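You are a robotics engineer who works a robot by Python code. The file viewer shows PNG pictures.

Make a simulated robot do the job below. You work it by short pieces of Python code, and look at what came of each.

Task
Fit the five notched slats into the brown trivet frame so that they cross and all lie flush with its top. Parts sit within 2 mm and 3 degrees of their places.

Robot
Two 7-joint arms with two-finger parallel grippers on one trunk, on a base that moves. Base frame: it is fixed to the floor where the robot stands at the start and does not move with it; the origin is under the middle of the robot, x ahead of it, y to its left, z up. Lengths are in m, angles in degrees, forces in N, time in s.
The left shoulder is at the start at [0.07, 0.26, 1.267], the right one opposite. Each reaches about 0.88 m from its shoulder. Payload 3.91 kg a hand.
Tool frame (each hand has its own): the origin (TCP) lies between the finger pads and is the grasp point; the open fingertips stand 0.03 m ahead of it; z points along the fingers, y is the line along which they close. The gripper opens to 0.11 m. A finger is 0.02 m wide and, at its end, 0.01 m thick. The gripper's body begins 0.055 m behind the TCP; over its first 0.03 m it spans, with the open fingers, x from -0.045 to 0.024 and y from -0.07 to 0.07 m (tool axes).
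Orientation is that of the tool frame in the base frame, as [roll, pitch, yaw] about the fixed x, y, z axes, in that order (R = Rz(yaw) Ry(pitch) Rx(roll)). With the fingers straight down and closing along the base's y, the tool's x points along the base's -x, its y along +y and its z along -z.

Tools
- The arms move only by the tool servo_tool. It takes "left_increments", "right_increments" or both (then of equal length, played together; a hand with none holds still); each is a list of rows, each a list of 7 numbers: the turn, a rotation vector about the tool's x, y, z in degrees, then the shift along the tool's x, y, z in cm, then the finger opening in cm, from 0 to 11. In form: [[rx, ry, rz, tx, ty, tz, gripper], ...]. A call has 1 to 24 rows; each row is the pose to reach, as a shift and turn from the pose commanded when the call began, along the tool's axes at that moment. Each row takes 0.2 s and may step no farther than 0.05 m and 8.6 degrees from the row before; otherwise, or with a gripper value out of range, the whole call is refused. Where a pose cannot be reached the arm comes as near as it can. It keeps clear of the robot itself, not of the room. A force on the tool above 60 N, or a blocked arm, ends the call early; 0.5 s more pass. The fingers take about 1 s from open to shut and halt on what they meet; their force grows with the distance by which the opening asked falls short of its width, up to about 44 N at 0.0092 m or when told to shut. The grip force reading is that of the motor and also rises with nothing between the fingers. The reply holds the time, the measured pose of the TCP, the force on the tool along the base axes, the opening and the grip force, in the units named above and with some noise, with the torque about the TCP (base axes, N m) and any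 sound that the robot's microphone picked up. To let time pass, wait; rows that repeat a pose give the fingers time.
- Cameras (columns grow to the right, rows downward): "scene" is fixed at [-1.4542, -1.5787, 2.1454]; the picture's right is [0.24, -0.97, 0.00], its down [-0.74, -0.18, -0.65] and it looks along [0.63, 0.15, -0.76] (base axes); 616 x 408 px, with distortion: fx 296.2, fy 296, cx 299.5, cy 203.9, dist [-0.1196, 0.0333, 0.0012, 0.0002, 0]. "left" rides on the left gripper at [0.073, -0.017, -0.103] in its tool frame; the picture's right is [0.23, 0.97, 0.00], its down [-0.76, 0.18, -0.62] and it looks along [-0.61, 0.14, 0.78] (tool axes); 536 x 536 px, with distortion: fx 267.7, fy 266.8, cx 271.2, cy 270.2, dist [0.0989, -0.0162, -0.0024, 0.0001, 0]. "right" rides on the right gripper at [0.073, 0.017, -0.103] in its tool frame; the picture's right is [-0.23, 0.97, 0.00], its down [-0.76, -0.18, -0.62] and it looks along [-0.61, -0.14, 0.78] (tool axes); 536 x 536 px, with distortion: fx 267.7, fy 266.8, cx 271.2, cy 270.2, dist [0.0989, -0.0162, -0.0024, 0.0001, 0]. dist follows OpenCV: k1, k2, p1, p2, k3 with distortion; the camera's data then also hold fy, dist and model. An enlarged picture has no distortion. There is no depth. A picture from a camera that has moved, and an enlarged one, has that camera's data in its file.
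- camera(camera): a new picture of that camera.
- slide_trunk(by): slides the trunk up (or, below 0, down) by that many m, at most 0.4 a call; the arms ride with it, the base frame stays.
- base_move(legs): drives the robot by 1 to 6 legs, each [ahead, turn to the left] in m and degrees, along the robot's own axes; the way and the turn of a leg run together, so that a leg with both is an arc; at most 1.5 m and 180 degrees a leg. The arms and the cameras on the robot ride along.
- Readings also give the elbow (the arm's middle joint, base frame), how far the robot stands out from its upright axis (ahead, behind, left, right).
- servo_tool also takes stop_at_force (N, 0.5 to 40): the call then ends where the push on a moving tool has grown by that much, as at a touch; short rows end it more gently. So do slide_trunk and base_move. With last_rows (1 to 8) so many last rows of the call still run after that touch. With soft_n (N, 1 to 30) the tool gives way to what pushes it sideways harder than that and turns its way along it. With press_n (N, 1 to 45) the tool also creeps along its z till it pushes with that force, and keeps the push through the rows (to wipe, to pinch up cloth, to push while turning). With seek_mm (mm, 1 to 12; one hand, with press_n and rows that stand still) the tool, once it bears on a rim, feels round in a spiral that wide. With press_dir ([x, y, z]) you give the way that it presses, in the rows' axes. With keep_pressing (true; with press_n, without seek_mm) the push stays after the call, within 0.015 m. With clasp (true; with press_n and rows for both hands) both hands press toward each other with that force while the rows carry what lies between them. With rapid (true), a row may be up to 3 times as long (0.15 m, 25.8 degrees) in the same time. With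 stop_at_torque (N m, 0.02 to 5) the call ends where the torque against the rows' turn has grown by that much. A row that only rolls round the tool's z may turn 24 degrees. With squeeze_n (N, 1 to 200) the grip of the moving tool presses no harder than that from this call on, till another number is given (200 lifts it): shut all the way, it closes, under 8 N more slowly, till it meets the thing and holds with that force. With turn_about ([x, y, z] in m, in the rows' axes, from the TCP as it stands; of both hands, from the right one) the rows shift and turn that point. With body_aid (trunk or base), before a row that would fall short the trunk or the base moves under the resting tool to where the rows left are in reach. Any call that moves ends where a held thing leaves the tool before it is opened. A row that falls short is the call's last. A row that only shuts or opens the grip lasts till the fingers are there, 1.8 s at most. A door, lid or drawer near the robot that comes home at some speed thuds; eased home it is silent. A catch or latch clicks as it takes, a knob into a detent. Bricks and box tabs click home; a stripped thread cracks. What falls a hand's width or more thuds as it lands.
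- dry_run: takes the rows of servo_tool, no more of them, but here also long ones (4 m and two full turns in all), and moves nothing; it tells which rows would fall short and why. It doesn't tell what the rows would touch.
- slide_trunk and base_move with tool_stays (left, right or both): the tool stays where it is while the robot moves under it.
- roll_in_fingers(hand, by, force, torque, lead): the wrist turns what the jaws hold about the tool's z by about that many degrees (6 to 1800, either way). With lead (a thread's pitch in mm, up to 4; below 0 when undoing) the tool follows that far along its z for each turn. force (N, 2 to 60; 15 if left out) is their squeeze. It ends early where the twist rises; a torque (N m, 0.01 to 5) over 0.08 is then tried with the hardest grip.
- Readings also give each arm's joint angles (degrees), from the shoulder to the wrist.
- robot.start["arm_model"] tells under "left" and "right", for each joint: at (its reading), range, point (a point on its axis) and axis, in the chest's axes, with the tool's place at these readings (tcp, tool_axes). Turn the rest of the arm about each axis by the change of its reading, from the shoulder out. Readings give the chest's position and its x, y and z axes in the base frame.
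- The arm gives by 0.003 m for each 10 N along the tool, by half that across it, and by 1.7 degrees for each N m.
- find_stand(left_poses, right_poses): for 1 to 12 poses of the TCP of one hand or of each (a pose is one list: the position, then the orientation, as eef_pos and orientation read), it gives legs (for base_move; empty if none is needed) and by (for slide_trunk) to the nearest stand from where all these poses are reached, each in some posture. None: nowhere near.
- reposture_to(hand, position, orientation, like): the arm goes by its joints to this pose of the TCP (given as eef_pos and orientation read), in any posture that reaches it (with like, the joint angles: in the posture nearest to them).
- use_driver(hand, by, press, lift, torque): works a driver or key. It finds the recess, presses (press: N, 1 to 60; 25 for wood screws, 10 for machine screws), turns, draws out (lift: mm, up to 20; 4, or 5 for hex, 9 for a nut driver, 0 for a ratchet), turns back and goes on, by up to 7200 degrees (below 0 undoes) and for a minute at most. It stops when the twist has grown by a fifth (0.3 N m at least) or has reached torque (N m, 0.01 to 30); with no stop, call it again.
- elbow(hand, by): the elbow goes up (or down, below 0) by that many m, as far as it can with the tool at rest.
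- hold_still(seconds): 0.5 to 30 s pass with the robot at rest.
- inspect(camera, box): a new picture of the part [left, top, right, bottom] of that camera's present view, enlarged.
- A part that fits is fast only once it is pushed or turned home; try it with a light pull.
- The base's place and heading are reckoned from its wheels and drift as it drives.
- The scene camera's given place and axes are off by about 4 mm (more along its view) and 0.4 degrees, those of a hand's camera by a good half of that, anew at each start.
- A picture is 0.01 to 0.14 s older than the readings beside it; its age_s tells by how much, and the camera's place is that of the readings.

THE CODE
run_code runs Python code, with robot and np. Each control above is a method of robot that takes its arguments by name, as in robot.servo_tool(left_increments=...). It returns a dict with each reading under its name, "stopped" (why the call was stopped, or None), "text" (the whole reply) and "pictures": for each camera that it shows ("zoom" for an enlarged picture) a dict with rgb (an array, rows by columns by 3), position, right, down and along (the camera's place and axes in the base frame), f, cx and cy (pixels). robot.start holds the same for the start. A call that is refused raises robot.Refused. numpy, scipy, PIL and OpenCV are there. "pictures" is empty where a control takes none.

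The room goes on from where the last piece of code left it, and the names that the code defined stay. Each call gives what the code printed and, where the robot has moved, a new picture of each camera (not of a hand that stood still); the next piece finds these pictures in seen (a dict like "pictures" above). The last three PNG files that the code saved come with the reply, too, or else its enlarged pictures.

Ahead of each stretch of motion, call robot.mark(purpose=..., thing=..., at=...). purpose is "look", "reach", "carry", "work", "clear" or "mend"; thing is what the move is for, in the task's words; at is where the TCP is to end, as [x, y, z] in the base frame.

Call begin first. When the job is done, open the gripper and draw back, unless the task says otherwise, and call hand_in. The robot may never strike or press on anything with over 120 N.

Request:
begin()

```text
The code runs in /workdir/runs/start0.
time: 0.0
left_eef_pos: [0.457, -0.0222, 1.2481]
left_orientation: [179.9, 0.1, 180.0]
left_force: [-0.1, 0.3, 0.4]
left_ft_torque: [-0.01, -0.01, -0.02]
left_width: 0.1099
left_grasp_force: 0.0
left_joint angles: [144.2, -6.2, -121.5, 93.4, -46.8, 51.5, -165.4]
left_elbow: [0.3007, 0.1917, 1.562]
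right_eef_pos: [0.3367, -0.4985, 1.1961]
right_orientation: [179.9, 0.1, 179.9]
right_force: [0.3, 0.2, -0.4]
right_ft_torque: [-0.03, -0.01, -0.01]
right_width: 0.11
right_grasp_force: 0.2
right_joint angles: [-0.5, 123.4, 9.9, 123.7, -76.9, 32.2, 130.6]
right_elbow: [0.1, -0.5742, 1.4792]
trunk travel left (down, up): [-0.777, 0.163]
robot x, y, heading: [0.0011, -0.0026, 0.2]
stands out: [0.507, 0.284, 0.323, 0.658]
chest position: [0.0003, -0.0014, 1.2669]
chest axes: [[1.0, 0.0, -0.0001], [0.0, 1.0, 0.0003], [0.0001, -0.0003, 1.0]]
at 0 s; pictures: scene, right, left
```

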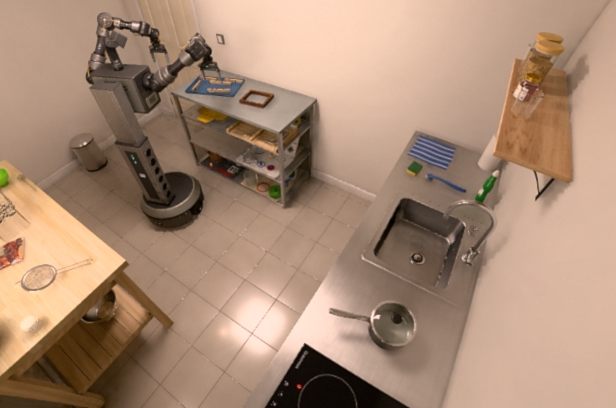

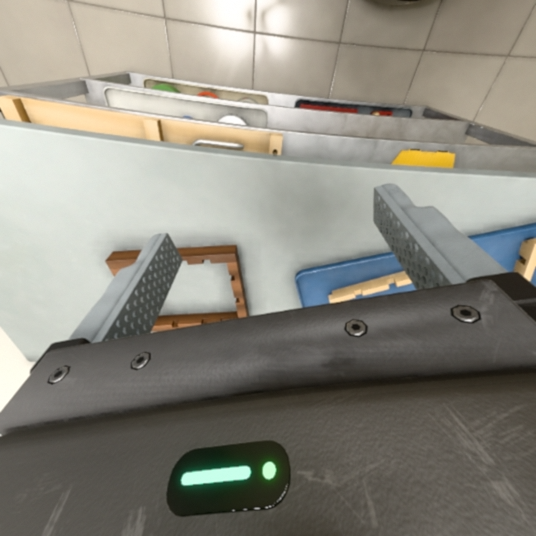

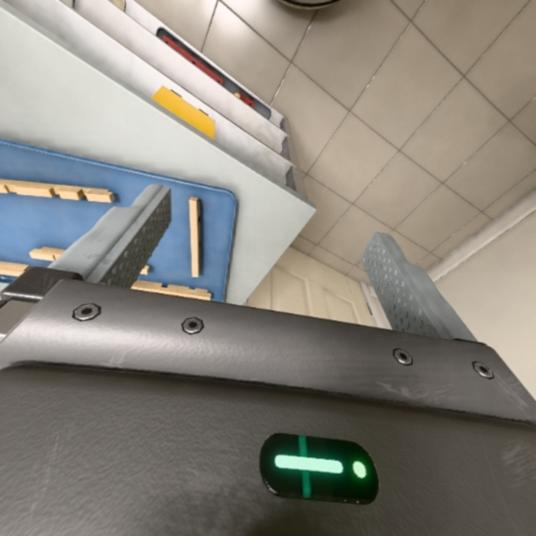

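```python
print(robot.start.keys())
for k,v in robot.start['pictures'].items():
    print(k,{a:b for a,b in v.items() if a!='rgb'})
print(robot.start['arm_model'])
r=robot.inspect(camera='scene',box=[175,55,285,125])
print(r['text']); print({a:b for a,b in r['pictures']['zoom'].items() if a!='rgb'}, r['pictures']['zoom']['rgb'].shape)
Z0=r['pictures']['zoom']
r=robot.inspect(camera='right',box=[80,200,280,350]); Z1=r['pictures']['zoom']
r=robot.inspect(camera='left',box=[0,120,250,320]); Z2=r['pictures']['zoom']
```

```text
dict_keys(['stopped', 'text', 'time', 'left_eef_pos', 'left_orientation', 'left_force', 'left_ft_torque', 'left_width', 'left_grasp_force', 'left_joint angles', 'left_elbow', 'right_eef_pos', 'right_orientation', 'right_force', 'right_ft_torque', 'right_width', 'right_grasp_force', 'right_joint angles', 'right_elbow', 'trunk travel left (down, up)', 'robot x, y, heading', 'stands out', 'chest position', 'chest axes', 'pictures', 'arm_model'])
scene {'position': array([-1.4542, -1.5787,  2.1454]), 'right': array([ 0.2373, -0.9714,  0.    ]), 'down': array([-0.7403, -0.1808, -0.6475]), 'along': array([ 0.629 ,  0.1536, -0.7621]), 'f': 296.2, 'cx': 299.5, 'cy': 203.9, 'fy': 296.0, 'dist': array([-0.1196,  0.0333,  0.0012,  0.0002,  0.    ]), 'model': 'radial', 'age_s': 0.015}
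right {'position': array([ 0.2637, -0.4847,  1.2984]), 'right': array([ 0.2274,  0.9738, -0.001 ]), 'down': array([ 0.7621, -0.1773,  0.6228]), 'along': array([ 0.6062, -0.1423, -0.7824]), 'f': 267.7, 'cx': 271.2, 'cy': 270.2, 'fy': 266.8, 'dist': array([ 0.0989, -0.0162, -0.0024,  0.0001,  0.    ]), 'model': 'radial', 'age_s': 0.043}
left {'position': array([ 0.3842, -0.0393,  1.3506]), 'right': array([-2.274e-01,  9.738e-01,  8.000e-04]), 'down': array([0.7635, 0.1778, 0.6209]), 'along': array([ 0.6044,  0.1418, -0.7839]), 'f': 267.7, 'cx': 271.2, 'cy': 270.2, 'fy': 266.8, 'dist': array([ 0.0989, -0.0162, -0.0024,  0.0001,  0.    ]), 'model': 'radial', 'age_s': 0.029}
{'left': {'at': [144.21, -6.16, -121.48, 93.39, -46.77, 51.52, -165.36], 'range': [[-66.0, 170.0], [-23.0, 147.0], [-147.0, 147.0], [2.0, 144.0], [-84.0, 84.0], [-115.0, 115.0], [-172.0, 172.0]], 'point': [[0.0698, 0.1881, 0.0], [0.0698, 0.2605, 0.0], [0.1358, 0.2483, 0.0916], [0.3013, 0.1936, 0.2935], [0.3977, -0.0062, 0.2188], [0.4564, -0.0215, 0.1706], [0.4564, -0.0215, 0.1156]], 'axis': [[0.0, -1.0, 0.0003], [-0.8113, 0.0001, 0.5847], [-0.5813, 0.1072, -0.8066], [0.7247, 0.519, -0.4533], [-0.6021, 0.1571, -0.7828], [0.2523, 0.9677, 0.0001], [0.0001, -0.0002, 1.0]], 'slides': [False, False, False, False, False, False, False], 'tcp': [0.4564, -0.0215, -0.0194], 'tool_axes': [[-1.0, -0.0006, 0.0001], [-0.0006, 1.0, 0.0002], [-0.0001, 0.0002, -1.0]]}, 'right': {'at': [-0.51, 123.35, 9.91, 123.66, -76.87, 32.17, 130.59], 'range': [[-66.0, 170.0], [-23.0, 147.0], [-147.0, 147.0], [2.0, 144.0], [-84.0, 84.0], [-115.0, 115.0], [-172.0, 172.0]], 'point': [[0.0698, -0.1875, 0.0001], [0.0698, -0.2598, 0.0001], [0.0704, -0.3546, 0.0626], [0.1023, -0.5729, 0.2125], [0.3092, -0.4671, 0.1843], [0.3361, -0.4985, 0.1187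], [0.3361, -0.4985, 0.0637]], 'axis': [[0.0, -1.0, 0.0003], [-1.0, 0.0, 0.0088], [0.0048, -0.8351, 0.55], [-0.1649, 0.5418, 0.8242], [0.5506, -0.6427, 0.5327], [0.7594, 0.6506, 0.0], [0.0001, -0.0002, -1.0]], 'slides': [False, False, False, False, False, False, False], 'tcp': [0.3361, -0.4985, -0.0713], 'tool_axes': [[-1.0, 0.0, -0.0001], [0.0, 1.0, -0.0002], [0.0001, -0.0002, -1.0]]}}
5.28 times; it has an f, cx and cy of its own
{'position': array([-1.4542, -1.5787,  2.1454]), 'right': array([ 0.2373, -0.9714,  0.    ]), 'down': array([-0.7403, -0.1808, -0.6475]), 'along': array([ 0.629 ,  0.1536, -0.7621]), 'f': 1564.9, 'cx': 693.3, 'cy': 831.1, 'age_s': 0.015} (411, 616, 3)
at 0 s; pictures: 002_zoom.png, 003_zoom.png, 004_zoom.png
```

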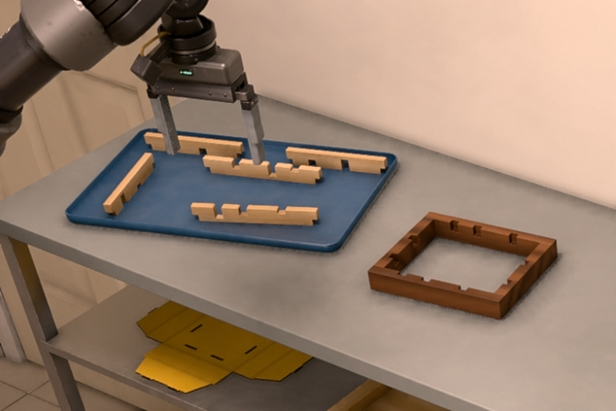

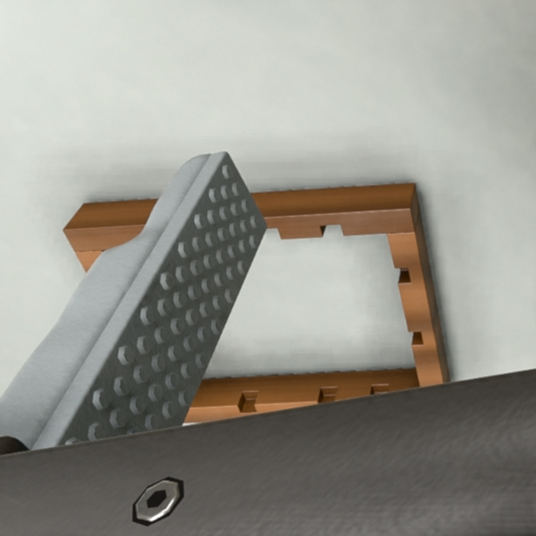

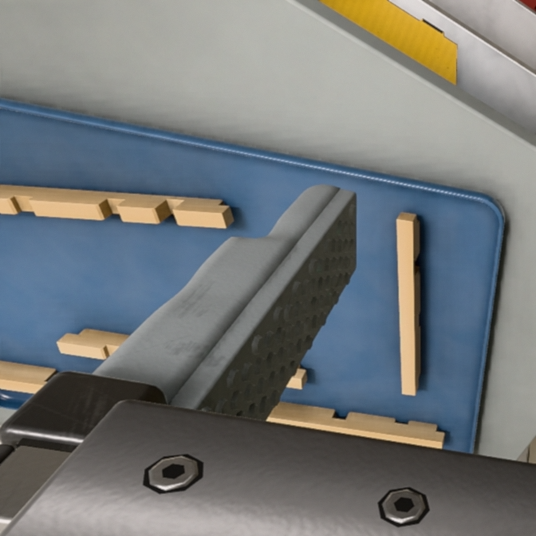

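```python
from PIL import Image
import cv2
def save(a,name,s=1):
    im=Image.fromarray(np.asarray(a).astype(np.uint8))
    if s!=1: im=im.resize((int(im.width*s),int(im.height*s)),Image.LANCZOS)
    im.save(name)
def insp(cam,box,n=1):
    zs=[robot.inspect(camera=cam,box=box)['pictures']['zoom'] for i in range(n)]
    z=dict(zs[0]); z['rgb']=np.mean([q['rgb'].astype(float) for q in zs],0).round().astype(np.uint8)
    return z
ZA=insp('scene',[182,68,248,112],3); save(ZA['rgb'],'a.png',2)
ZB=insp('scene',[228,80,282,116],3); save(ZB['rgb'],'b.png',2)
for z in (ZA,ZB): print({a:b for a,b in z.items() if a!='rgb'}, z['rgb'].shape)
```

```text
{'position': array([-1.4542, -1.5787,  2.1454]), 'right': array([ 0.2373, -0.9714,  0.    ]), 'down': array([-0.7403, -0.1808, -0.6475]), 'along': array([ 0.629 ,  0.1536, -0.7621]), 'f': 2488.8, 'cx': 1044.2, 'cy': 1196.6, 'age_s': 0.015} (411, 616, 3)
{'position': array([-1.4542, -1.5787,  2.1454]), 'right': array([ 0.2373, -0.9714,  0.    ]), 'down': array([-0.7403, -0.1808, -0.6475]), 'along': array([ 0.629 ,  0.1536, -0.7621]), 'f': 3142.5, 'cx': 792.3, 'cy': 1355.6, 'age_s': 0.015} (411, 616, 3)
at 0 s; pictures: a.png, b.png
```

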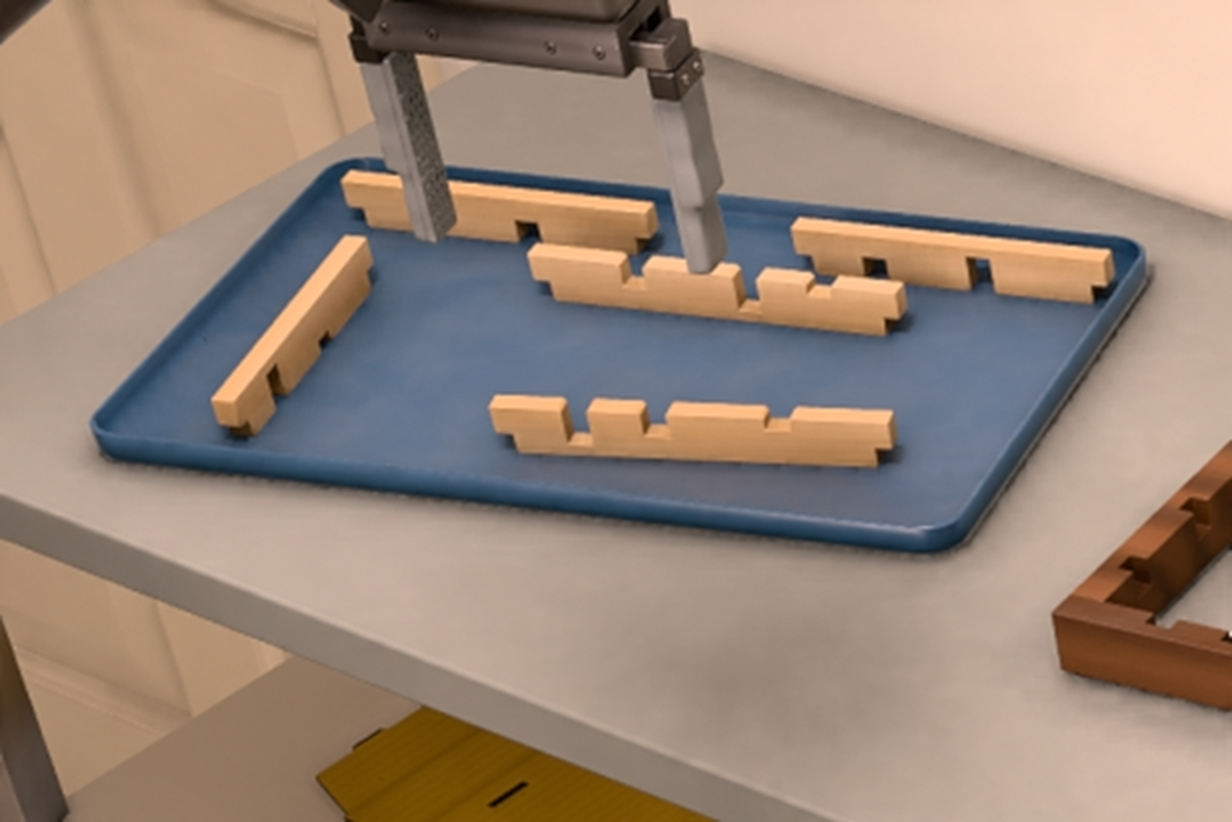

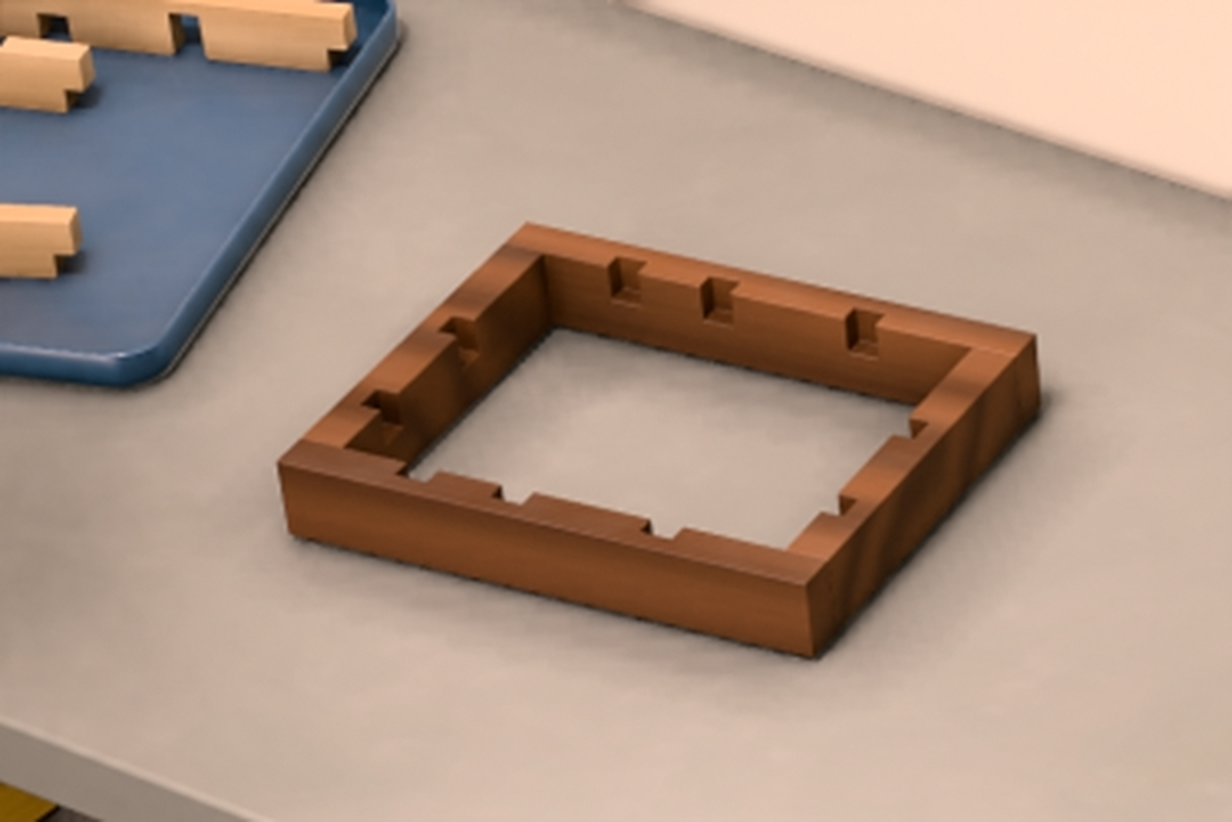

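```python
from scipy.spatial.transform import Rotation as Rot
from scipy.optimize import least_squares
np.set_printoptions(precision=4,suppress=True,linewidth=150)
def camR(p):
    M=np.array([p['right'],p['down'],p['along']],float).T
    U,_,Vt=np.linalg.svd(M); return U@Vt
def ray(p,u,v,s=1):
    u=(u+.5)/s-.5; v=(v+.5)/s-.5
    if 'dist' in p:
        K=np.array([[p['f'],0,p['cx']],[0,p.get('fy',p['f']),p['cy']],[0,0,1]])
        x,y=cv2.undistortPoints(np.array([[[u,v]]],float),K,np.array(p['dist']))[0,0]
    else: x=(u-p['cx'])/p['f']; y=(v-p['cy'])/p['f']
    d=camR(p)@np.array([x,y,1.]); return np.array(p['position'],float),d/np.linalg.norm(d)
def proj(p,X,s=1):
    X=np.atleast_2d(X).astype(float); c=(X-p['position'])@camR(p)
    if 'dist' in p:
        K=np.array([[p['f'],0,p['cx']],[0,p.get('fy',p['f']),p['cy']],[0,0,1]])
        uv=cv2.projectPoints(c,np.zeros(3),np.zeros(3),K,np.array(p['dist']))[0][:,0]
    else: uv=c[:,:2]/c[:,2:]*p['f']+[p['cx'],p['cy']]
    return (uv+.5)*s-.5
def onz(p,u,v,z,s=1):
    o,d=ray(p,u,v,s); return o+d*(z-o[2])/d[2]
def tri(*rs):
    A=np.zeros((3,3));b=np.zeros(3)
    for o,d in rs:
        M=np.eye(3)-np.outer(d,d);A+=M;b+=M@o
    X=np.linalg.solve(A,b)
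    return X,[round(np.linalg.norm(np.cross(X-o,d))*1000,1) for o,d in rs]
print(tri(ray(ZB,278,463,2),ray(Z1,412,208)))
print(tri(ray(ZB,808,584,2),ray(Z1,64,230)))
print(tri(ray(ZB,290,533,2),ray(Z1,415,184)))
print(tri(ray(ZB,815,657,2),ray(Z1,83,203)))
print(tri(ray(ZA,211,401,2),ray(Z2,414,219)))
print(tri(ray(ZA,345,236,2),ray(Z2,416,394)))
print(tri(ray(ZA,489,406,2),ray(Z2,224,214)))
```

```text
(array([ 0.5076, -0.6044,  0.9158]), [np.float64(2.6), np.float64(2.6)])
(array([ 0.4713, -0.8221,  0.9192]), [np.float64(2.9), np.float64(2.9)])
(array([ 0.5073, -0.6051,  0.888 ]), [np.float64(3.1), np.float64(3.1)])
(array([ 0.4703, -0.8224,  0.8906]), [np.float64(3.0), np.float64(3.0)])
(array([ 0.6047, -0.1193,  0.9068]), [np.float64(0.0), np.float64(0.0)])
(array([ 0.7773, -0.1061,  0.9071]), [np.float64(1.1), np.float64(1.1)])
(array([ 0.6309, -0.2571,  0.9089]), [np.float64(1.1), np.float64(1.1)])
at 0 s; pictures: none, as the robot has not moved
```

```python
for n,(u,v) in dict(A=(528,223),B=(1035,335),C=(808,584),D=(278,463),a=(543,255),b=(972,348),c=(787,550),d=(345,447)).items(): print(n,onz(ZB,u,v,0.917,2))
for n,(u,v) in dict(f1=(608,267),f1b=(637,273),f2=(701,288),f2b=(731,294),f3=(846,319),f3b=(877,326),l1=(441,330),l1b=(456,316),l2=(362,403),l2b=(378,390)).items(): print(n,onz(ZB,u,v,0.917,2))
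S=dict(L1=[(492,401),(894,415)],L2=[(531,248),(903,286)],U1=[(222,402),(356,237)],U2=[(346,175),(652,207)],U3=[(795,222),(1110,255)])
for n,pts in S.items():
    a,b=[onz(ZA,u,v,0.914,2) for u,v in pts]; d=b-a
    print(n,a,b,(a+b)/2,np.linalg.norm(d),np.degrees(np.arctan2(d[1],d[0])))
for u,v in [(90,430),(350,160),(1145,245),(950,535)]: print(onz(ZA,u,v,0.90,2))
sc=robot.start['pictures']['scene']
for u,v in [(172,93),(278,131),(316,99),(212,68)]: print('table',onz(sc,u,v,0.888))
```

```text
A [ 0.6889 -0.6347  0.917 ]
B [ 0.6552 -0.8495  0.917 ]
C [ 0.4698 -0.8208  0.917 ]
D [ 0.5017 -0.6052  0.917 ]
a [ 0.6673 -0.6486  0.917 ]
b [ 0.6405 -0.8292  0.917 ]
c [ 0.4896 -0.8062  0.917 ]
d [ 0.518  -0.6251  0.917 ]
f1 [ 0.6647 -0.6759  0.917 ]
f1b [ 0.663  -0.6882  0.917 ]
f2 [ 0.6582 -0.7156  0.917 ]
f2b [ 0.6567 -0.7282  0.917 ]
f3 [ 0.6495 -0.7765  0.917 ]
f3b [ 0.6473 -0.7895  0.917 ]
l1 [ 0.6054 -0.6302  0.917 ]
l1b [ 0.6165 -0.6321  0.917 ]
l2 [ 0.5487 -0.6201  0.917 ]
l2b [ 0.5589 -0.6226  0.917 ]
L1 [ 0.6254 -0.2621  0.914 ] [ 0.6596 -0.4595  0.914 ] [ 0.6425 -0.3608  0.914 ] 0.20035218460951487 -80.17923499159278
L2 [ 0.7739 -0.213   0.914 ] [ 0.7818 -0.4136  0.914 ] [ 0.7778 -0.3133  0.914 ] 0.20070724179083066 -87.73850807506382
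U1 [ 0.593  -0.1335  0.914 ] [ 0.7633 -0.1206  0.914 ] [ 0.6782 -0.1271  0.914 ] 0.1708254017282989 4.320453633253789
U2 [ 0.8239 -0.0849  0.914 ] [ 0.8293 -0.2548  0.914 ] [ 0.8266 -0.1698  0.914 ] 0.17006951111963478 -88.1519143332287
U3 [ 0.8318 -0.3333  0.914 ] [ 0.8373 -0.5038  0.914 ] [ 0.8345 -0.4186  0.914 ] 0.1706350398848461 -88.17165264684553
[ 0.5757 -0.0667  0.9   ]
[ 0.8657 -0.0622  0.9   ]
[ 0.8777 -0.5054  0.9   ]
[ 0.5831 -0.5173  0.9   ]
table [0.5497 0.0495 0.888 ]
table [ 0.2098 -1.0146  0.888 ]
table [ 0.708  -1.1891  0.888 ]
table [ 1.0676 -0.0874  0.888 ]
at 0 s; pictures: none, as the robot has not moved
```

```python
def rectify(p,o,ex,ey,W,H,res):
    # image of plane o + ex*u + ey*v
    us=(np.arange(int(W/res))+.5)*res; vs=(np.arange(int(H/res))+.5)*res
    U,V=np.meshgrid(us,vs); X=np.array(o)+U[...,None]*np.array(ex)+V[...,None]*np.array(ey)
    uv=proj(p,X.reshape(-1,3)).reshape(U.shape+(2,)).astype(np.float32)
    return cv2.remap(p['rgb'],uv[...,0],uv[...,1],cv2.INTER_CUBIC)
ZA=insp('scene',[182,68,248,112],8)
rows=[]
SL={}
for n,pts in S.items():
    a,b=[onz(ZA,u,v,0.914,2) for u,v in pts]; d=(b-a)/np.linalg.norm(b-a); c=(a+b)/2
    SL[n]=(c,d)
    nrm=np.cross(d,[0,0,1]); 
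    if nrm@(ZA['position']-c)<0: nrm=-nrm
    im=rectify(ZA,c+nrm*0.006-d*0.11+[0,0,0.01],d,[0,0,-1],0.22,0.045,0.0002)
    im=np.ascontiguousarray(im)
    for k in range(0,45,5): cv2.line(im,(0,k*5),(20 if k%10==0 else 10,k*5),(255,255,255),1)
    cv2.putText(im,n,(30,20),0,0.7,(255,255,0),2)
    rows.append(im)
save(np.vstack(rows),'a.png')
ZL1=insp('left',[0,150,130,230],3); save(ZL1['rgb'],'b.png',2)
ZL2=insp('left',[120,190,240,310],3); save(ZL2['rgb'],'c.png',2)
```

```text
at 0 s; pictures: a.png, b.png, c.png
```

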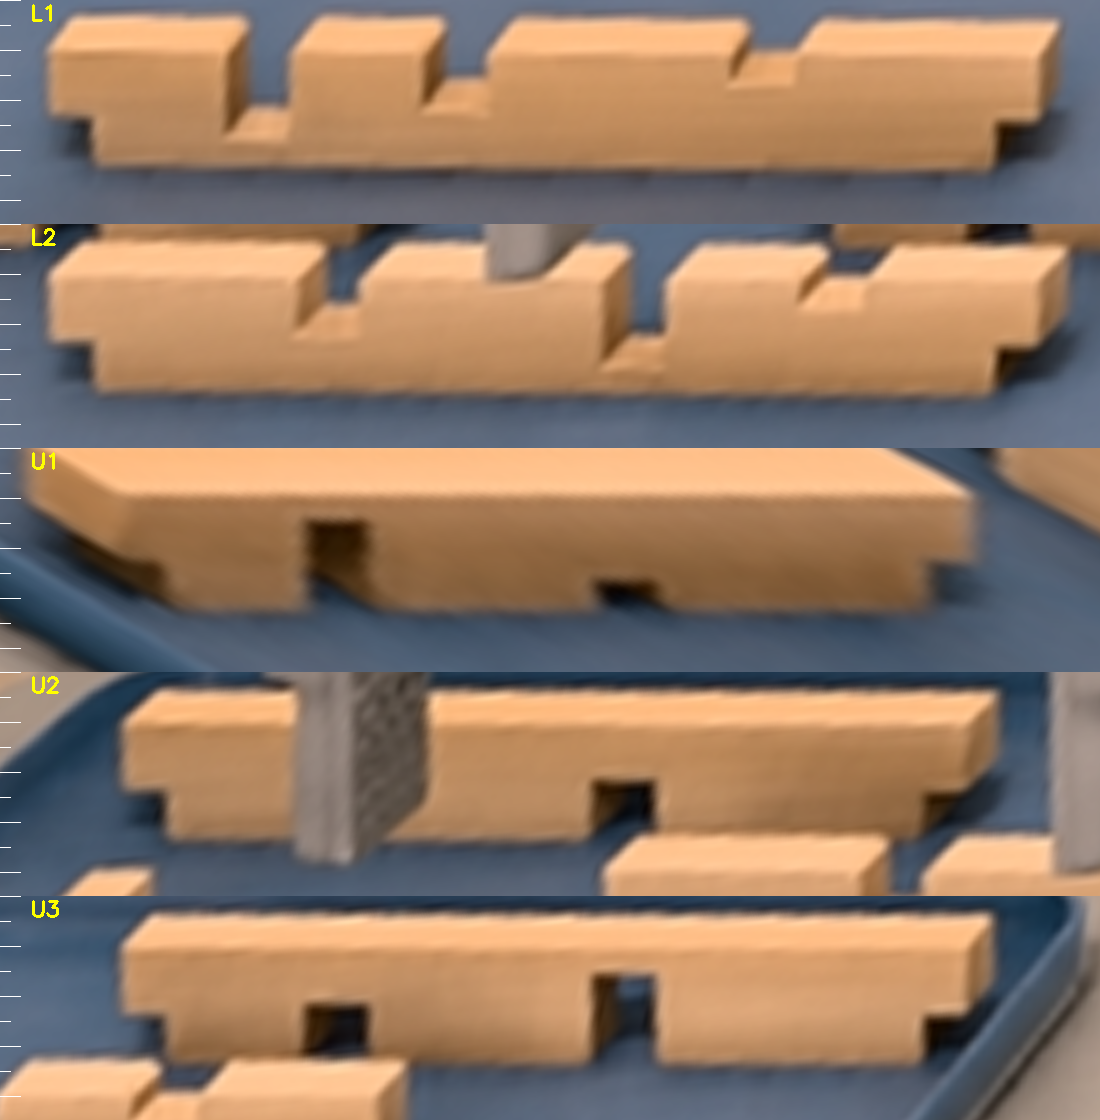

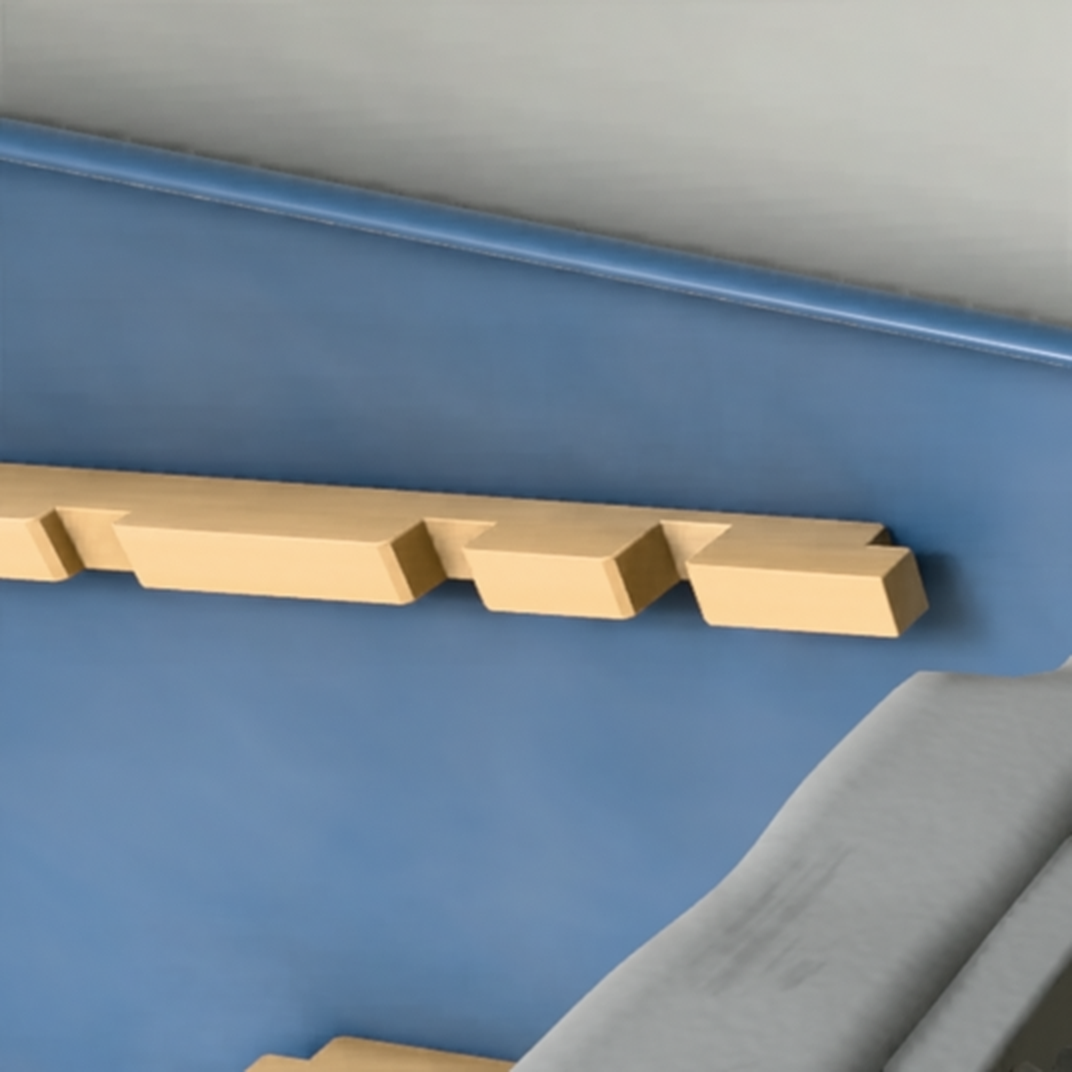

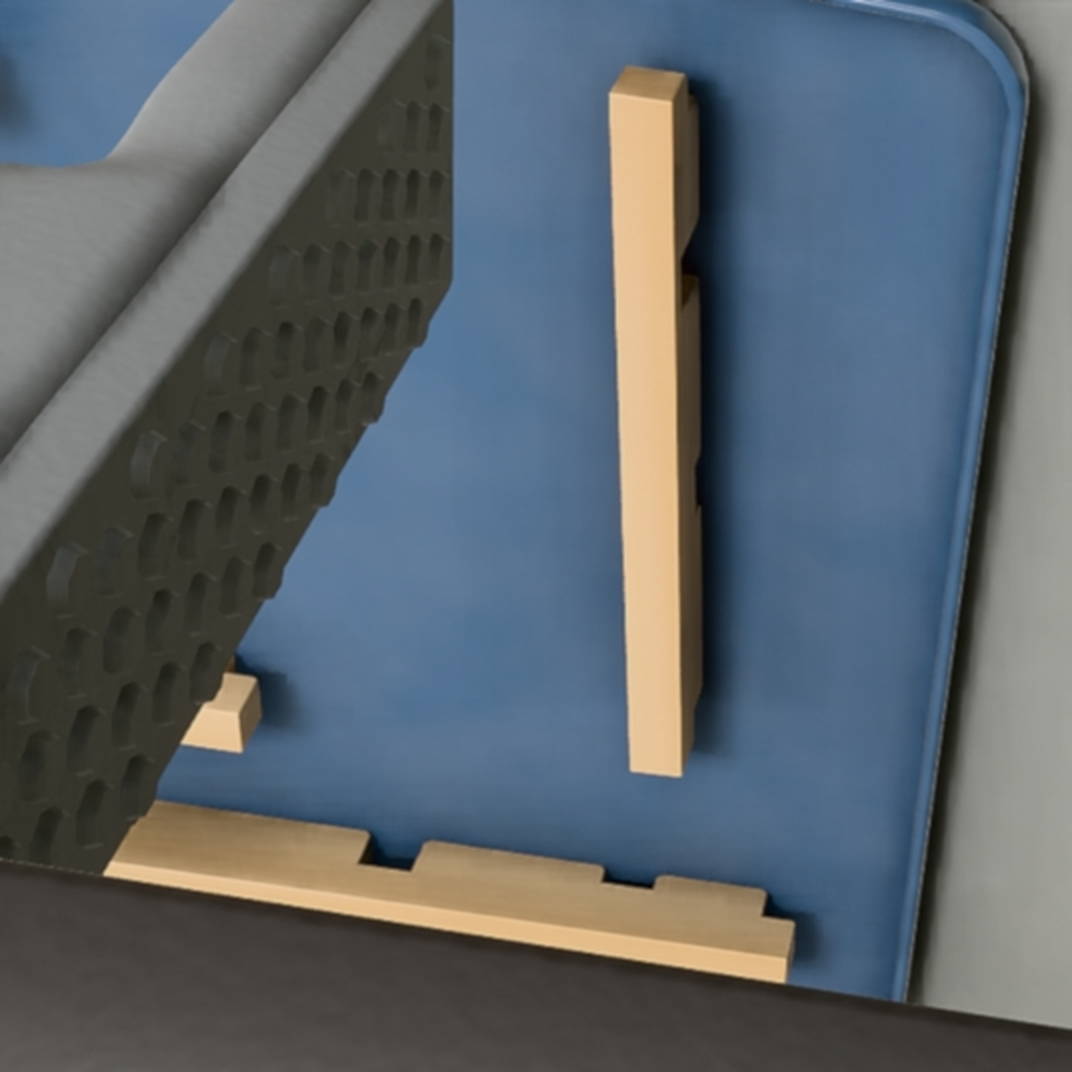

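```python
def ori(psi): return [180,0,((psi+180)%360)-180]
def Rpsi(psi): return Rot.from_euler('xyz',[180,0,psi],degrees=True).as_matrix()
print(Rpsi(180))
P=[(0.645,-0.36,280),(0.60,-0.73,261),(0.78,-0.313,272),(0.54,-0.72,441),(0.685,-0.125,364),(0.59,-0.67,351),(0.83,-0.16,272),(0.84,-0.41,272),(0.57,-0.77,351)]
poses=[[x,y,0.922]+ori(p) for x,y,p in P]+[[0.84,-0.41,1.02]+ori(272),[0.83,-0.16,1.02]+ori(272)]
r=robot.find_stand(right_poses=poses); print(r)
AM=robot.start['arm_model']['right']
def fk(q,AM=AM):
    R=np.eye(3);t=np.zeros(3);pts=[]
    for i in range(7):
        p=np.array(AM['point'][i]);a=np.array(AM['axis'][i]);a/=np.linalg.norm(a)
        pts.append(R@p+t)
        Ri=Rot.from_rotvec(a*np.radians(q[i]-AM['at'][i])).as_matrix()
        t=t+R@(p-Ri@p);R=R@Ri
    return R@np.array(AM['tcp'])+t,R@np.array(AM['tool_axes']).T,np.array(pts)
pts=np.array(AM['point']);print(np.linalg.norm(np.diff(pts,axis=0),axis=1))
z=insp('scene',[70,0,330,240]); save(z['rgb'],'a.png',2); ZS=z
```

```text
[[-1.  0.  0.]
 [ 0.  1.  0.]
 [ 0.  0. -1.]]
{'stopped': None, 'text': 'legs: [[0.0, -45.0], [0.2121, 0.0], [0.0, 75.0]]\nby: 0.0', 'legs': [[0.0, -45.0], [0.2121, 0.0], [0.0, 75.0]], 'by': 0.0, 'pictures': {}}
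[0.0723 0.1136 0.2667 0.2341 0.0775 0.055 ]
at 0 s; pictures: scene, a.png
```

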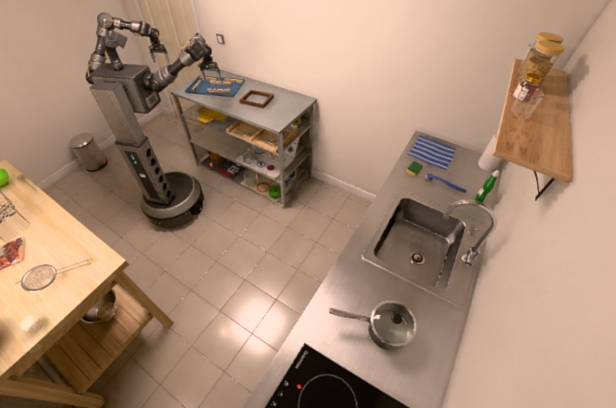

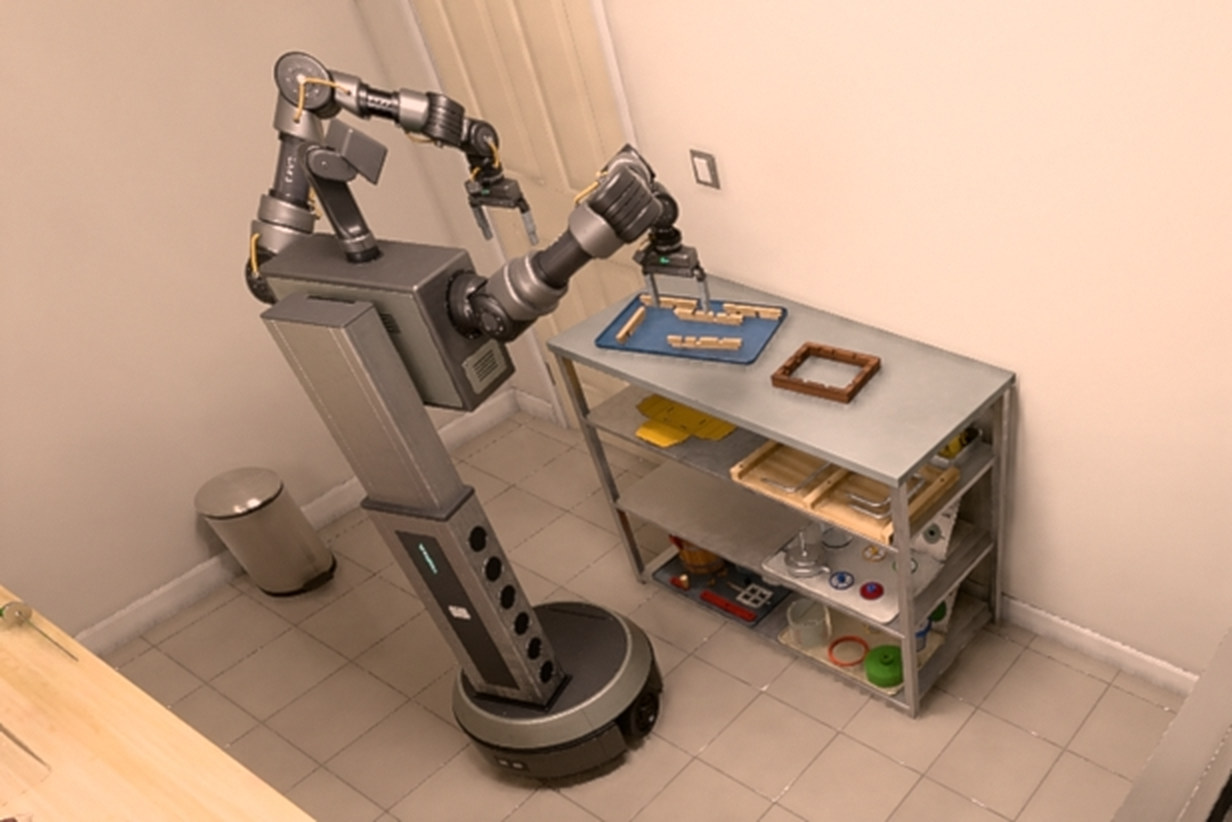

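```python
print('legs',onz(ZS,915,715,0,2),onz(ZS,642,582,0,2))
print('top',onz(ZS,547,342,0.888,2),onz(ZS,895,477,0.888,2),onz(ZS,1016,374,0.888,2))
im=np.ascontiguousarray(cv2.resize(ZS['rgb'],None,fx=2,fy=2))
for rad,zz in [(0.25,0.0),(0.25,0.15),(0.284,0.0)]:
    a=np.linspace(0,6.283,80);uv=proj(ZS,np.c_[rad*np.cos(a),rad*np.sin(a),a*0+zz],2)
    cv2.polylines(im,[uv.round().astype(np.int32)],True,(0,255,0) if rad==.25 else (255,0,0),1)
save(im[500:,350:950],'a.png',1.5)
a=onz(ZS,547,342,0.888,2);b=onz(ZS,895,477,0.888,2);d=(a-b)/np.linalg.norm(a-b);nT=np.array([d[1],-d[0]]);cT=nT@a[:2];print(nT,cT)
q=list(AM['at']);q[3]=2;print('max',np.linalg.norm(fk(q)[2][5]-fk(q)[2][1]))
for e in (10,20,30,40,50): q[3]=e;print(e,np.linalg.norm(fk(q)[2][5]-fk(q)[2][1]))
for L,th in [(0.15,0),(0.2,0),(0.2,15),(0.2,20),(0.2,30),(0.18,25)]:
    t=np.radians(th)+1e-9;bx,by=L/t*np.sin(t),L/t*(1-np.cos(t))
    Rz=Rot.from_euler('z',t).as_matrix();sh=np.array([bx,by,0])+Rz@[0.07,-0.26,1.267]
    print(L,th,'gap',round(cT-nT@[bx,by],3),[round(np.linalg.norm(np.array([x,y,0.922+0.19])-sh),3) for x,y,p in P],'left',np.array([bx,by,0])+Rz@[0.457,-0.022,1.248])
```

```text
legs [ 0.2363 -1.0217  0.    ] [0.5891 0.0609 0.    ]
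top [0.5682 0.0746 0.888 ] [ 0.2068 -1.0178  0.888 ] [ 0.7096 -1.1979  0.888 ]
[ 0.9494 -0.3141] 0.5160160144476335
max 0.6336239956190444
10 0.6357356689117059
20 0.6342587117790188
30 0.6282219398359752
40 0.6176791132763958
50 0.6027248686920185
0.15 0 gap 0.374 [np.float64(0.463), np.float64(0.624), np.float64(0.583), np.float64(0.581), np.float64(0.508), np.float64(0.574), np.float64(0.637), np.float64(0.656), np.float64(0.638)] left [ 0.607 -0.022  1.248]
0.2 0 gap 0.326 [np.float64(0.418), np.float64(0.595), np.float64(0.536), np.float64(0.555), np.float64(0.463), np.float64(0.543), np.float64(0.59), np.float64(0.609), np.float64(0.612)] left [ 0.657 -0.022  1.248]
0.2 15 gap 0.336 [np.float64(0.381), np.float64(0.607), np.float64(0.485), np.float64(0.575), np.float64(0.394), np.float64(0.552), np.float64(0.523), np.float64(0.568), np.float64(0.63)] left [0.6448 0.1231 1.248 ]
0.2 20 gap 0.341 [np.float64(0.375), np.float64(0.618), np.float64(0.474), np.float64(0.588), np.float64(0.374), np.float64(0.562), np.float64(0.504), np.float64(0.56), np.float64(0.643)] left [0.6329 0.1702 1.248 ]
0.2 30 gap 0.351 [np.float64(0.377), np.float64(0.649), np.float64(0.462), np.float64(0.622), np.float64(0.341), np.float64(0.591), np.float64(0.475), np.float64(0.555), np.float64(0.677)] left [0.5978 0.2606 1.248 ]
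0.18 25 gap 0.363 [np.float64(0.387), np.float64(0.636), np.float64(0.482), np.float64(0.605), np.float64(0.374), np.float64(0.579), np.float64(0.507), np.float64(0.57), np.float64(0.661)] left [0.5978 0.2118 1.248 ]
at 0 s; pictures: a.png
```

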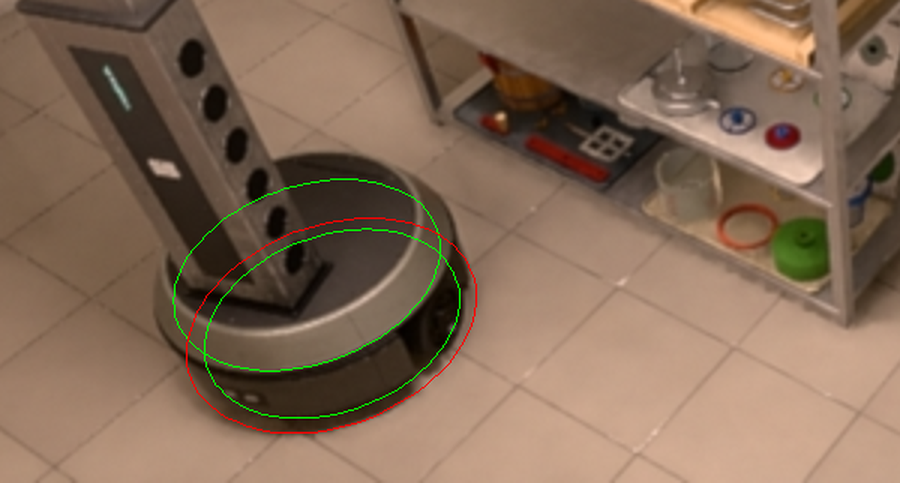

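```python
RG=np.array(AM['range'])
def ik(p,R,q0,w=0.0005):
    mid=RG.mean(1);hr=(RG[:,1]-RG[:,0])/2
    def f(q):
        t,Rq,_=fk(q)
        return np.r_[(t-p)*10,Rot.from_matrix(Rq@R.T).as_rotvec()*3,(q-q0)*w,(((q-mid)/hr)**4)[:6]*0.01]
    lo=RG[:,0].copy();hi=RG[:,1].copy();lo[6]=-500;hi[6]=500
    s=least_squares(f,np.clip(q0,lo+.01,hi-.01),bounds=(lo,hi));return s.x,np.linalg.norm(s.fun[:6])
for bx,by,th in [(0.135,-0.15,32),(0.15,-0.10,25)]:
    Rz=Rot.from_euler('z',th,degrees=True).as_matrix();C=np.array([bx,by,1.267])
    q=np.array(AM['at']);cur=np.r_[C+Rz@AM['tcp'],180+th]
    print(bx,by,th,'left',C+Rz@[0.457,-0.022,0])
    for x,y,ps in P:
        tgt=np.array([x,y,0.93,ps])
        for s in np.linspace(0,1,8)[1:]:
            c=cur+(tgt-cur)*s
            q,e=ik(Rz.T@(c[:3]-C),Rz.T@Rpsi(c[3]),q)
        cur=tgt;print(tgt,q.round(0),round(e,3),(C+Rz@fk(q)[2][3]).round(2))
```

```text
0.135 -0.15 32 left [0.5342 0.0735 1.267 ]
[  0.645  -0.36    0.93  280.   ] [-51. 118.  12. 131. -46. -11.  74.] 0.0 [ 0.64 -0.53  1.36]
[  0.6   -0.73   0.93 261.  ] [ -2. 116. -86.  98.  -2.  18.  42.] 0.0 [ 0.53 -0.63  1.4 ]
[  0.78   -0.313   0.93  272.   ] [-58. 136.  10. 104. -31.  10.  79.] 0.0 [ 0.68 -0.42  1.39]
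[  0.54  -0.72   0.93 441.  ] [ -24.  117.  -90.  106.   24.   10. -134.] 0.0 [ 0.57 -0.6   1.4 ]
[  0.685  -0.125   0.93  364.   ] [-66. 147.  36. 116. -43.   2.  12.] 0.331 [ 0.7  -0.33  1.38]
[  0.59  -0.67   0.93 351.  ] [ -7. 119. -79. 110.  -2.   9. -44.] 0.0 [ 0.54 -0.61  1.42]
[  0.83  -0.16   0.93 272.  ] [-66. 147.  26.  92. -36.  17.  87.] 0.346 [ 0.7  -0.34  1.37]
[  0.84  -0.41   0.93 272.  ] [-58. 129.   5.  88. -31.  21.  63.] 0.0 [ 0.67 -0.47  1.37]
[  0.57  -0.77   0.93 351.  ] [-19. 114. -91.  93.  22.  20. -42.] 0.0 [ 0.56 -0.62  1.39]
0.15 -0.1 25 left [0.5735 0.0732 1.267 ]
[  0.645  -0.36    0.93  280.   ] [-53. 121.  13. 129. -44.  -9.  68.] 0.0 [ 0.62 -0.52  1.37]
[  0.6   -0.73   0.93 261.  ] [ -5. 114. -73.  91. -11.  22.  37.] 0.0 [ 0.49 -0.62  1.39]
[  0.78   -0.313   0.93  272.   ] [-61. 138.  15. 102. -33.  11.  74.] 0.0 [ 0.67 -0.42  1.38]
[  0.54  -0.72   0.93 441.  ] [ -27.  118.  -79.  100.   19.   15. -136.] 0.0 [ 0.54 -0.59  1.4 ]
[  0.685  -0.125   0.93  364.   ] [-66. 147.  38. 118. -43.   1.   7.] 0.437 [ 0.68 -0.35  1.38]
[  0.59  -0.67   0.93 351.  ] [ -9. 117. -69. 104. -10.  13. -48.] 0.0 [ 0.5  -0.61  1.41]
[  0.83  -0.16   0.93 272.  ] [-66. 147.  30.  94. -38.  15.  82.] 0.49 [ 0.68 -0.35  1.38]
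[  0.84  -0.41   0.93 272.  ] [-62. 133.   9.  84. -30.  23.  60.] 0.0 [ 0.66 -0.45  1.36]
[  0.57  -0.77   0.93 351.  ] [-23. 114. -79.  86.  15.  26. -45.] 0.0 [ 0.52 -0.61  1.38]
at 0 s; pictures: none, as the robot has not moved
```

```python
def sim(bx,by,th,zc,q0=None,verbose=True):
    Rz=Rot.from_euler('z',th,degrees=True).as_matrix();C=np.array([bx,by,zc])
    q=np.array(AM['at']);cur=np.r_[C+Rz@AM['tcp'],180+th]
    if q0 is not None: q=np.array(q0,float);cur=np.array([P[0][0],P[0][1],0.93,P[0][2]])
    print('==',bx,by,th,zc,'left',C+Rz@[0.457,-0.022,0])
    for x,y,ps in P:
        tgt=np.array([x,y,0.925,ps])
        for s in np.linspace(0,1,6)[1:]:
            c=cur+(tgt-cur)*s
            q,e=ik(Rz.T@(c[:3]-C),Rz.T@Rpsi(c[3]),q,w=0.0002)
        cur=tgt;print(tgt,q.round(0),round(e,3),(C+Rz@fk(q)[2][3]).round(2))
sim(0.16,-0.07,50,1.267)
sim(0.15,-0.10,30,1.15)
sim(0.15,-0.10,25,1.267,q0=[70,40,-80,100,-60,30,0])
sim(0.15,-0.10,25,1.35,q0=[70,40,-80,100,-60,30,0])
```

```text
== 0.16 -0.07 50 1.267 left [0.4706 0.2659 1.267 ]
[  0.645  -0.36    0.925 280.   ] [ 31. 119. -96. 133. -27. -14.  44.] 0.0 [ 0.62 -0.47  1.4 ]
[  0.6    -0.73    0.925 261.   ] [  66.  129. -143.   69.  -22.   35.   14.] 0.0 [ 0.5  -0.54  1.34]
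[  0.78   -0.313   0.925 272.   ] [ 47. 106. -80. 113. -56.  -2.  55.] 0.0 [ 0.66 -0.46  1.32]
[  0.54   -0.72    0.925 441.   ] [  63.  135. -147.   78.  -14.   30. -166.] 0.0 [ 0.47 -0.55  1.36]
[  0.685  -0.125   0.925 364.   ] [ 67.  79. -84. 136. -81. -15.  12.] 0.0 [ 0.74 -0.35  1.23]
[  0.59   -0.67    0.925 351.   ] [  63.  136. -133.   86.  -29.   22.  -76.] 0.0 [ 0.47 -0.55  1.36]
[  0.83   -0.16    0.925 272.   ] [ 69.  83. -82. 104. -78.  -6.  68.] 0.0 [ 0.74 -0.37  1.24]
[  0.84   -0.41    0.925 272.   ] [ 50. 107. -87.  91. -54.  10.  35.] 0.0 [ 0.65 -0.47  1.32]
[  0.57   -0.77    0.925 351.   ] [  73.  131. -147.   57.  -27.   41.  -85.] 0.0 [ 0.48 -0.55  1.31]
== 0.15 -0.1 30 1.15 left [0.5568 0.1094 1.15  ]
[  0.645  -0.36    0.925 280.   ] [-13. 119.  -6. 138. -56.   5.  71.] 0.0 [ 0.57 -0.54  1.32]
[  0.6    -0.73    0.925 261.   ] [ 28. 126. -84.  93. -39.  29.  22.] 0.0 [ 0.42 -0.62  1.33]
[  0.78   -0.313   0.925 272.   ] [-38. 130.  10. 110. -48.  18.  72.] 0.0 [ 0.64 -0.45  1.33]
[  0.54   -0.72    0.925 441.   ] [  17.  132.  -95.  104.  -14.   27. -151.] 0.0 [ 0.43 -0.59  1.37]
[  0.685  -0.125   0.925 364.   ] [-53. 147.  39. 123. -51.  12.  16.] 0.0 [ 0.67 -0.32  1.33]
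[  0.59   -0.67    0.925 351.   ] [ 27. 130. -80. 107. -37.  22. -59.] 0.0 [ 0.41 -0.61  1.35]
[  0.83   -0.16    0.925 272.   ] [-57. 145.  34.  93. -53.  24.  80.] 0.0 [ 0.69 -0.33  1.3 ]
[  0.84   -0.41    0.925 272.   ] [-38. 123.   8.  90. -55.  25.  50.] 0.0 [ 0.63 -0.49  1.29]
[  0.57   -0.77    0.925 351.   ] [ 17. 127. -95.  89. -17.  35. -64.] 0.0 [ 0.45 -0.6   1.34]
== 0.15 -0.1 25 1.267 left [0.5735 0.0732 1.267 ]
[  0.645  -0.36    0.925 280.   ] [  94.   75. -114.  128.  -73.  -11.   66.] 0.0 [ 0.59 -0.58  1.26]
[  0.6    -0.73    0.925 261.   ] [ 63. 109. -97.  86. -58.  11.  13.] 0.0 [ 0.4  -0.68  1.31]
[  0.78   -0.313   0.925 272.   ] [  88.   60. -104.   96.  -75.   -2.   59.] 0.0 [ 0.65 -0.5   1.25]
[  0.54   -0.72    0.925 441.   ] [  60.  117. -102.   97.  -50.    8. -164.] 0.0 [ 0.36 -0.68  1.33]
[  0.685  -0.125   0.925 364.   ] [  93.   35. -111.  110.  -71.   -5.    5.] 0.0 [ 0.7  -0.34  1.27]
[  0.59   -0.67    0.925 351.   ] [  72.  112. -100.  100.  -63.    2.  -68.] 0.0 [ 0.38 -0.68  1.3 ]
[  0.83   -0.16    0.925 272.   ] [  92.   35. -111.   76.  -71.    6.   65.] 0.0 [ 0.7  -0.34  1.27]
[  0.84   -0.41    0.925 272.   ] [  96.   62. -119.   77.  -68.    8.   39.] 0.0 [ 0.64 -0.51  1.27]
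[  0.57   -0.77    0.925 351.   ] [  65.  112. -102.   80.  -56.   14.  -84.] 0.0 [ 0.38 -0.68  1.31]
== 0.15 -0.1 25 1.35 left [0.5735 0.0732 1.35  ]
[  0.645  -0.36    0.925 280.   ] [  69.   72. -101.  118.  -65.  -20.   57.] 0.0 [ 0.59 -0.57  1.29]
[  0.6    -0.73    0.925 261.   ] [  48.  100. -106.   81.  -34.   14.   21.] 0.0 [ 0.45 -0.66  1.37]
[  0.78   -0.313   0.925 272.   ] [ 73.  57. -97.  88. -69.  -8.  53.] 0.0 [ 0.65 -0.49  1.28]
[  0.54   -0.72    0.925 441.   ] [  43.  105. -110.   92.  -24.   10. -156.] 0.0 [ 0.43 -0.67  1.4 ]
[  0.685  -0.125   0.925 364.   ] [  78.   35. -105.  101.  -70.  -14.   -4.] 0.0 [ 0.69 -0.34  1.27]
[  0.59   -0.67    0.925 351.   ] [  59.  103. -110.   94.  -39.    3.  -64.] 0.0 [ 0.44 -0.67  1.37]
[  0.83   -0.16    0.925 272.   ] [  79.   33. -103.   66.  -69.   -1.   57.] 0.0 [ 0.69 -0.33  1.28]
[  0.84   -0.41    0.925 272.   ] [  79.   59. -109.   69.  -62.    5.   35.] 0.0 [ 0.65 -0.49  1.3 ]
[  0.57   -0.77    0.925 351.   ] [  50.  101. -114.   76.  -28.   20.  -71.] 0.0 [ 0.44 -0.67  1.37]
at 0 s; pictures: none, as the robot has not moved
```

```python
robot.mark(purpose='reach',thing='notched slats',at=[0.70,-0.344,1.196])
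r=robot.base_move(legs=[[0.02,-36],[0.16,0],[0,68]])
print(r['text']); LAST=r
```

```text
time: 6.3
left_eef_pos: [0.5383, 0.1335, 1.2477]
left_orientation: [179.9, 0.1, -146.9]
left_force: [0.5, 0.1, -0.1]
left_ft_torque: [-0.02, -0.01, -0.02]
left_width: 0.1099
left_grasp_force: 0.1
left_joint angles: [144.3, -6.1, -121.5, 93.4, -46.8, 51.6, -165.4]
left_elbow: [0.2907, 0.2272, 1.5591]
right_eef_pos: [0.6988, -0.3313, 1.1955]
right_orientation: [180.0, 0.0, -146.8]
right_force: [-0.4, 0.7, -0.6]
right_ft_torque: [0.01, -0.01, -0.01]
right_width: 0.11
right_grasp_force: 0.0
right_joint angles: [-0.6, 123.4, 9.9, 123.7, -76.8, 32.2, 130.7]
right_elbow: [0.5445, -0.5222, 1.4778]
trunk travel left (down, up): [-0.777, 0.163]
robot x, y, heading: [0.1433, -0.0944, 33.1]
stands out: [0.506, 0.284, 0.323, 0.658]
chest position: [0.1438, -0.0985, 1.2678]
chest axes: [[0.8375, 0.5465, 0.0001], [-0.5465, 0.8375, 0.0006], [0.0002, -0.0006, 1.0]]
at 6 s; pictures: scene, right, left
```

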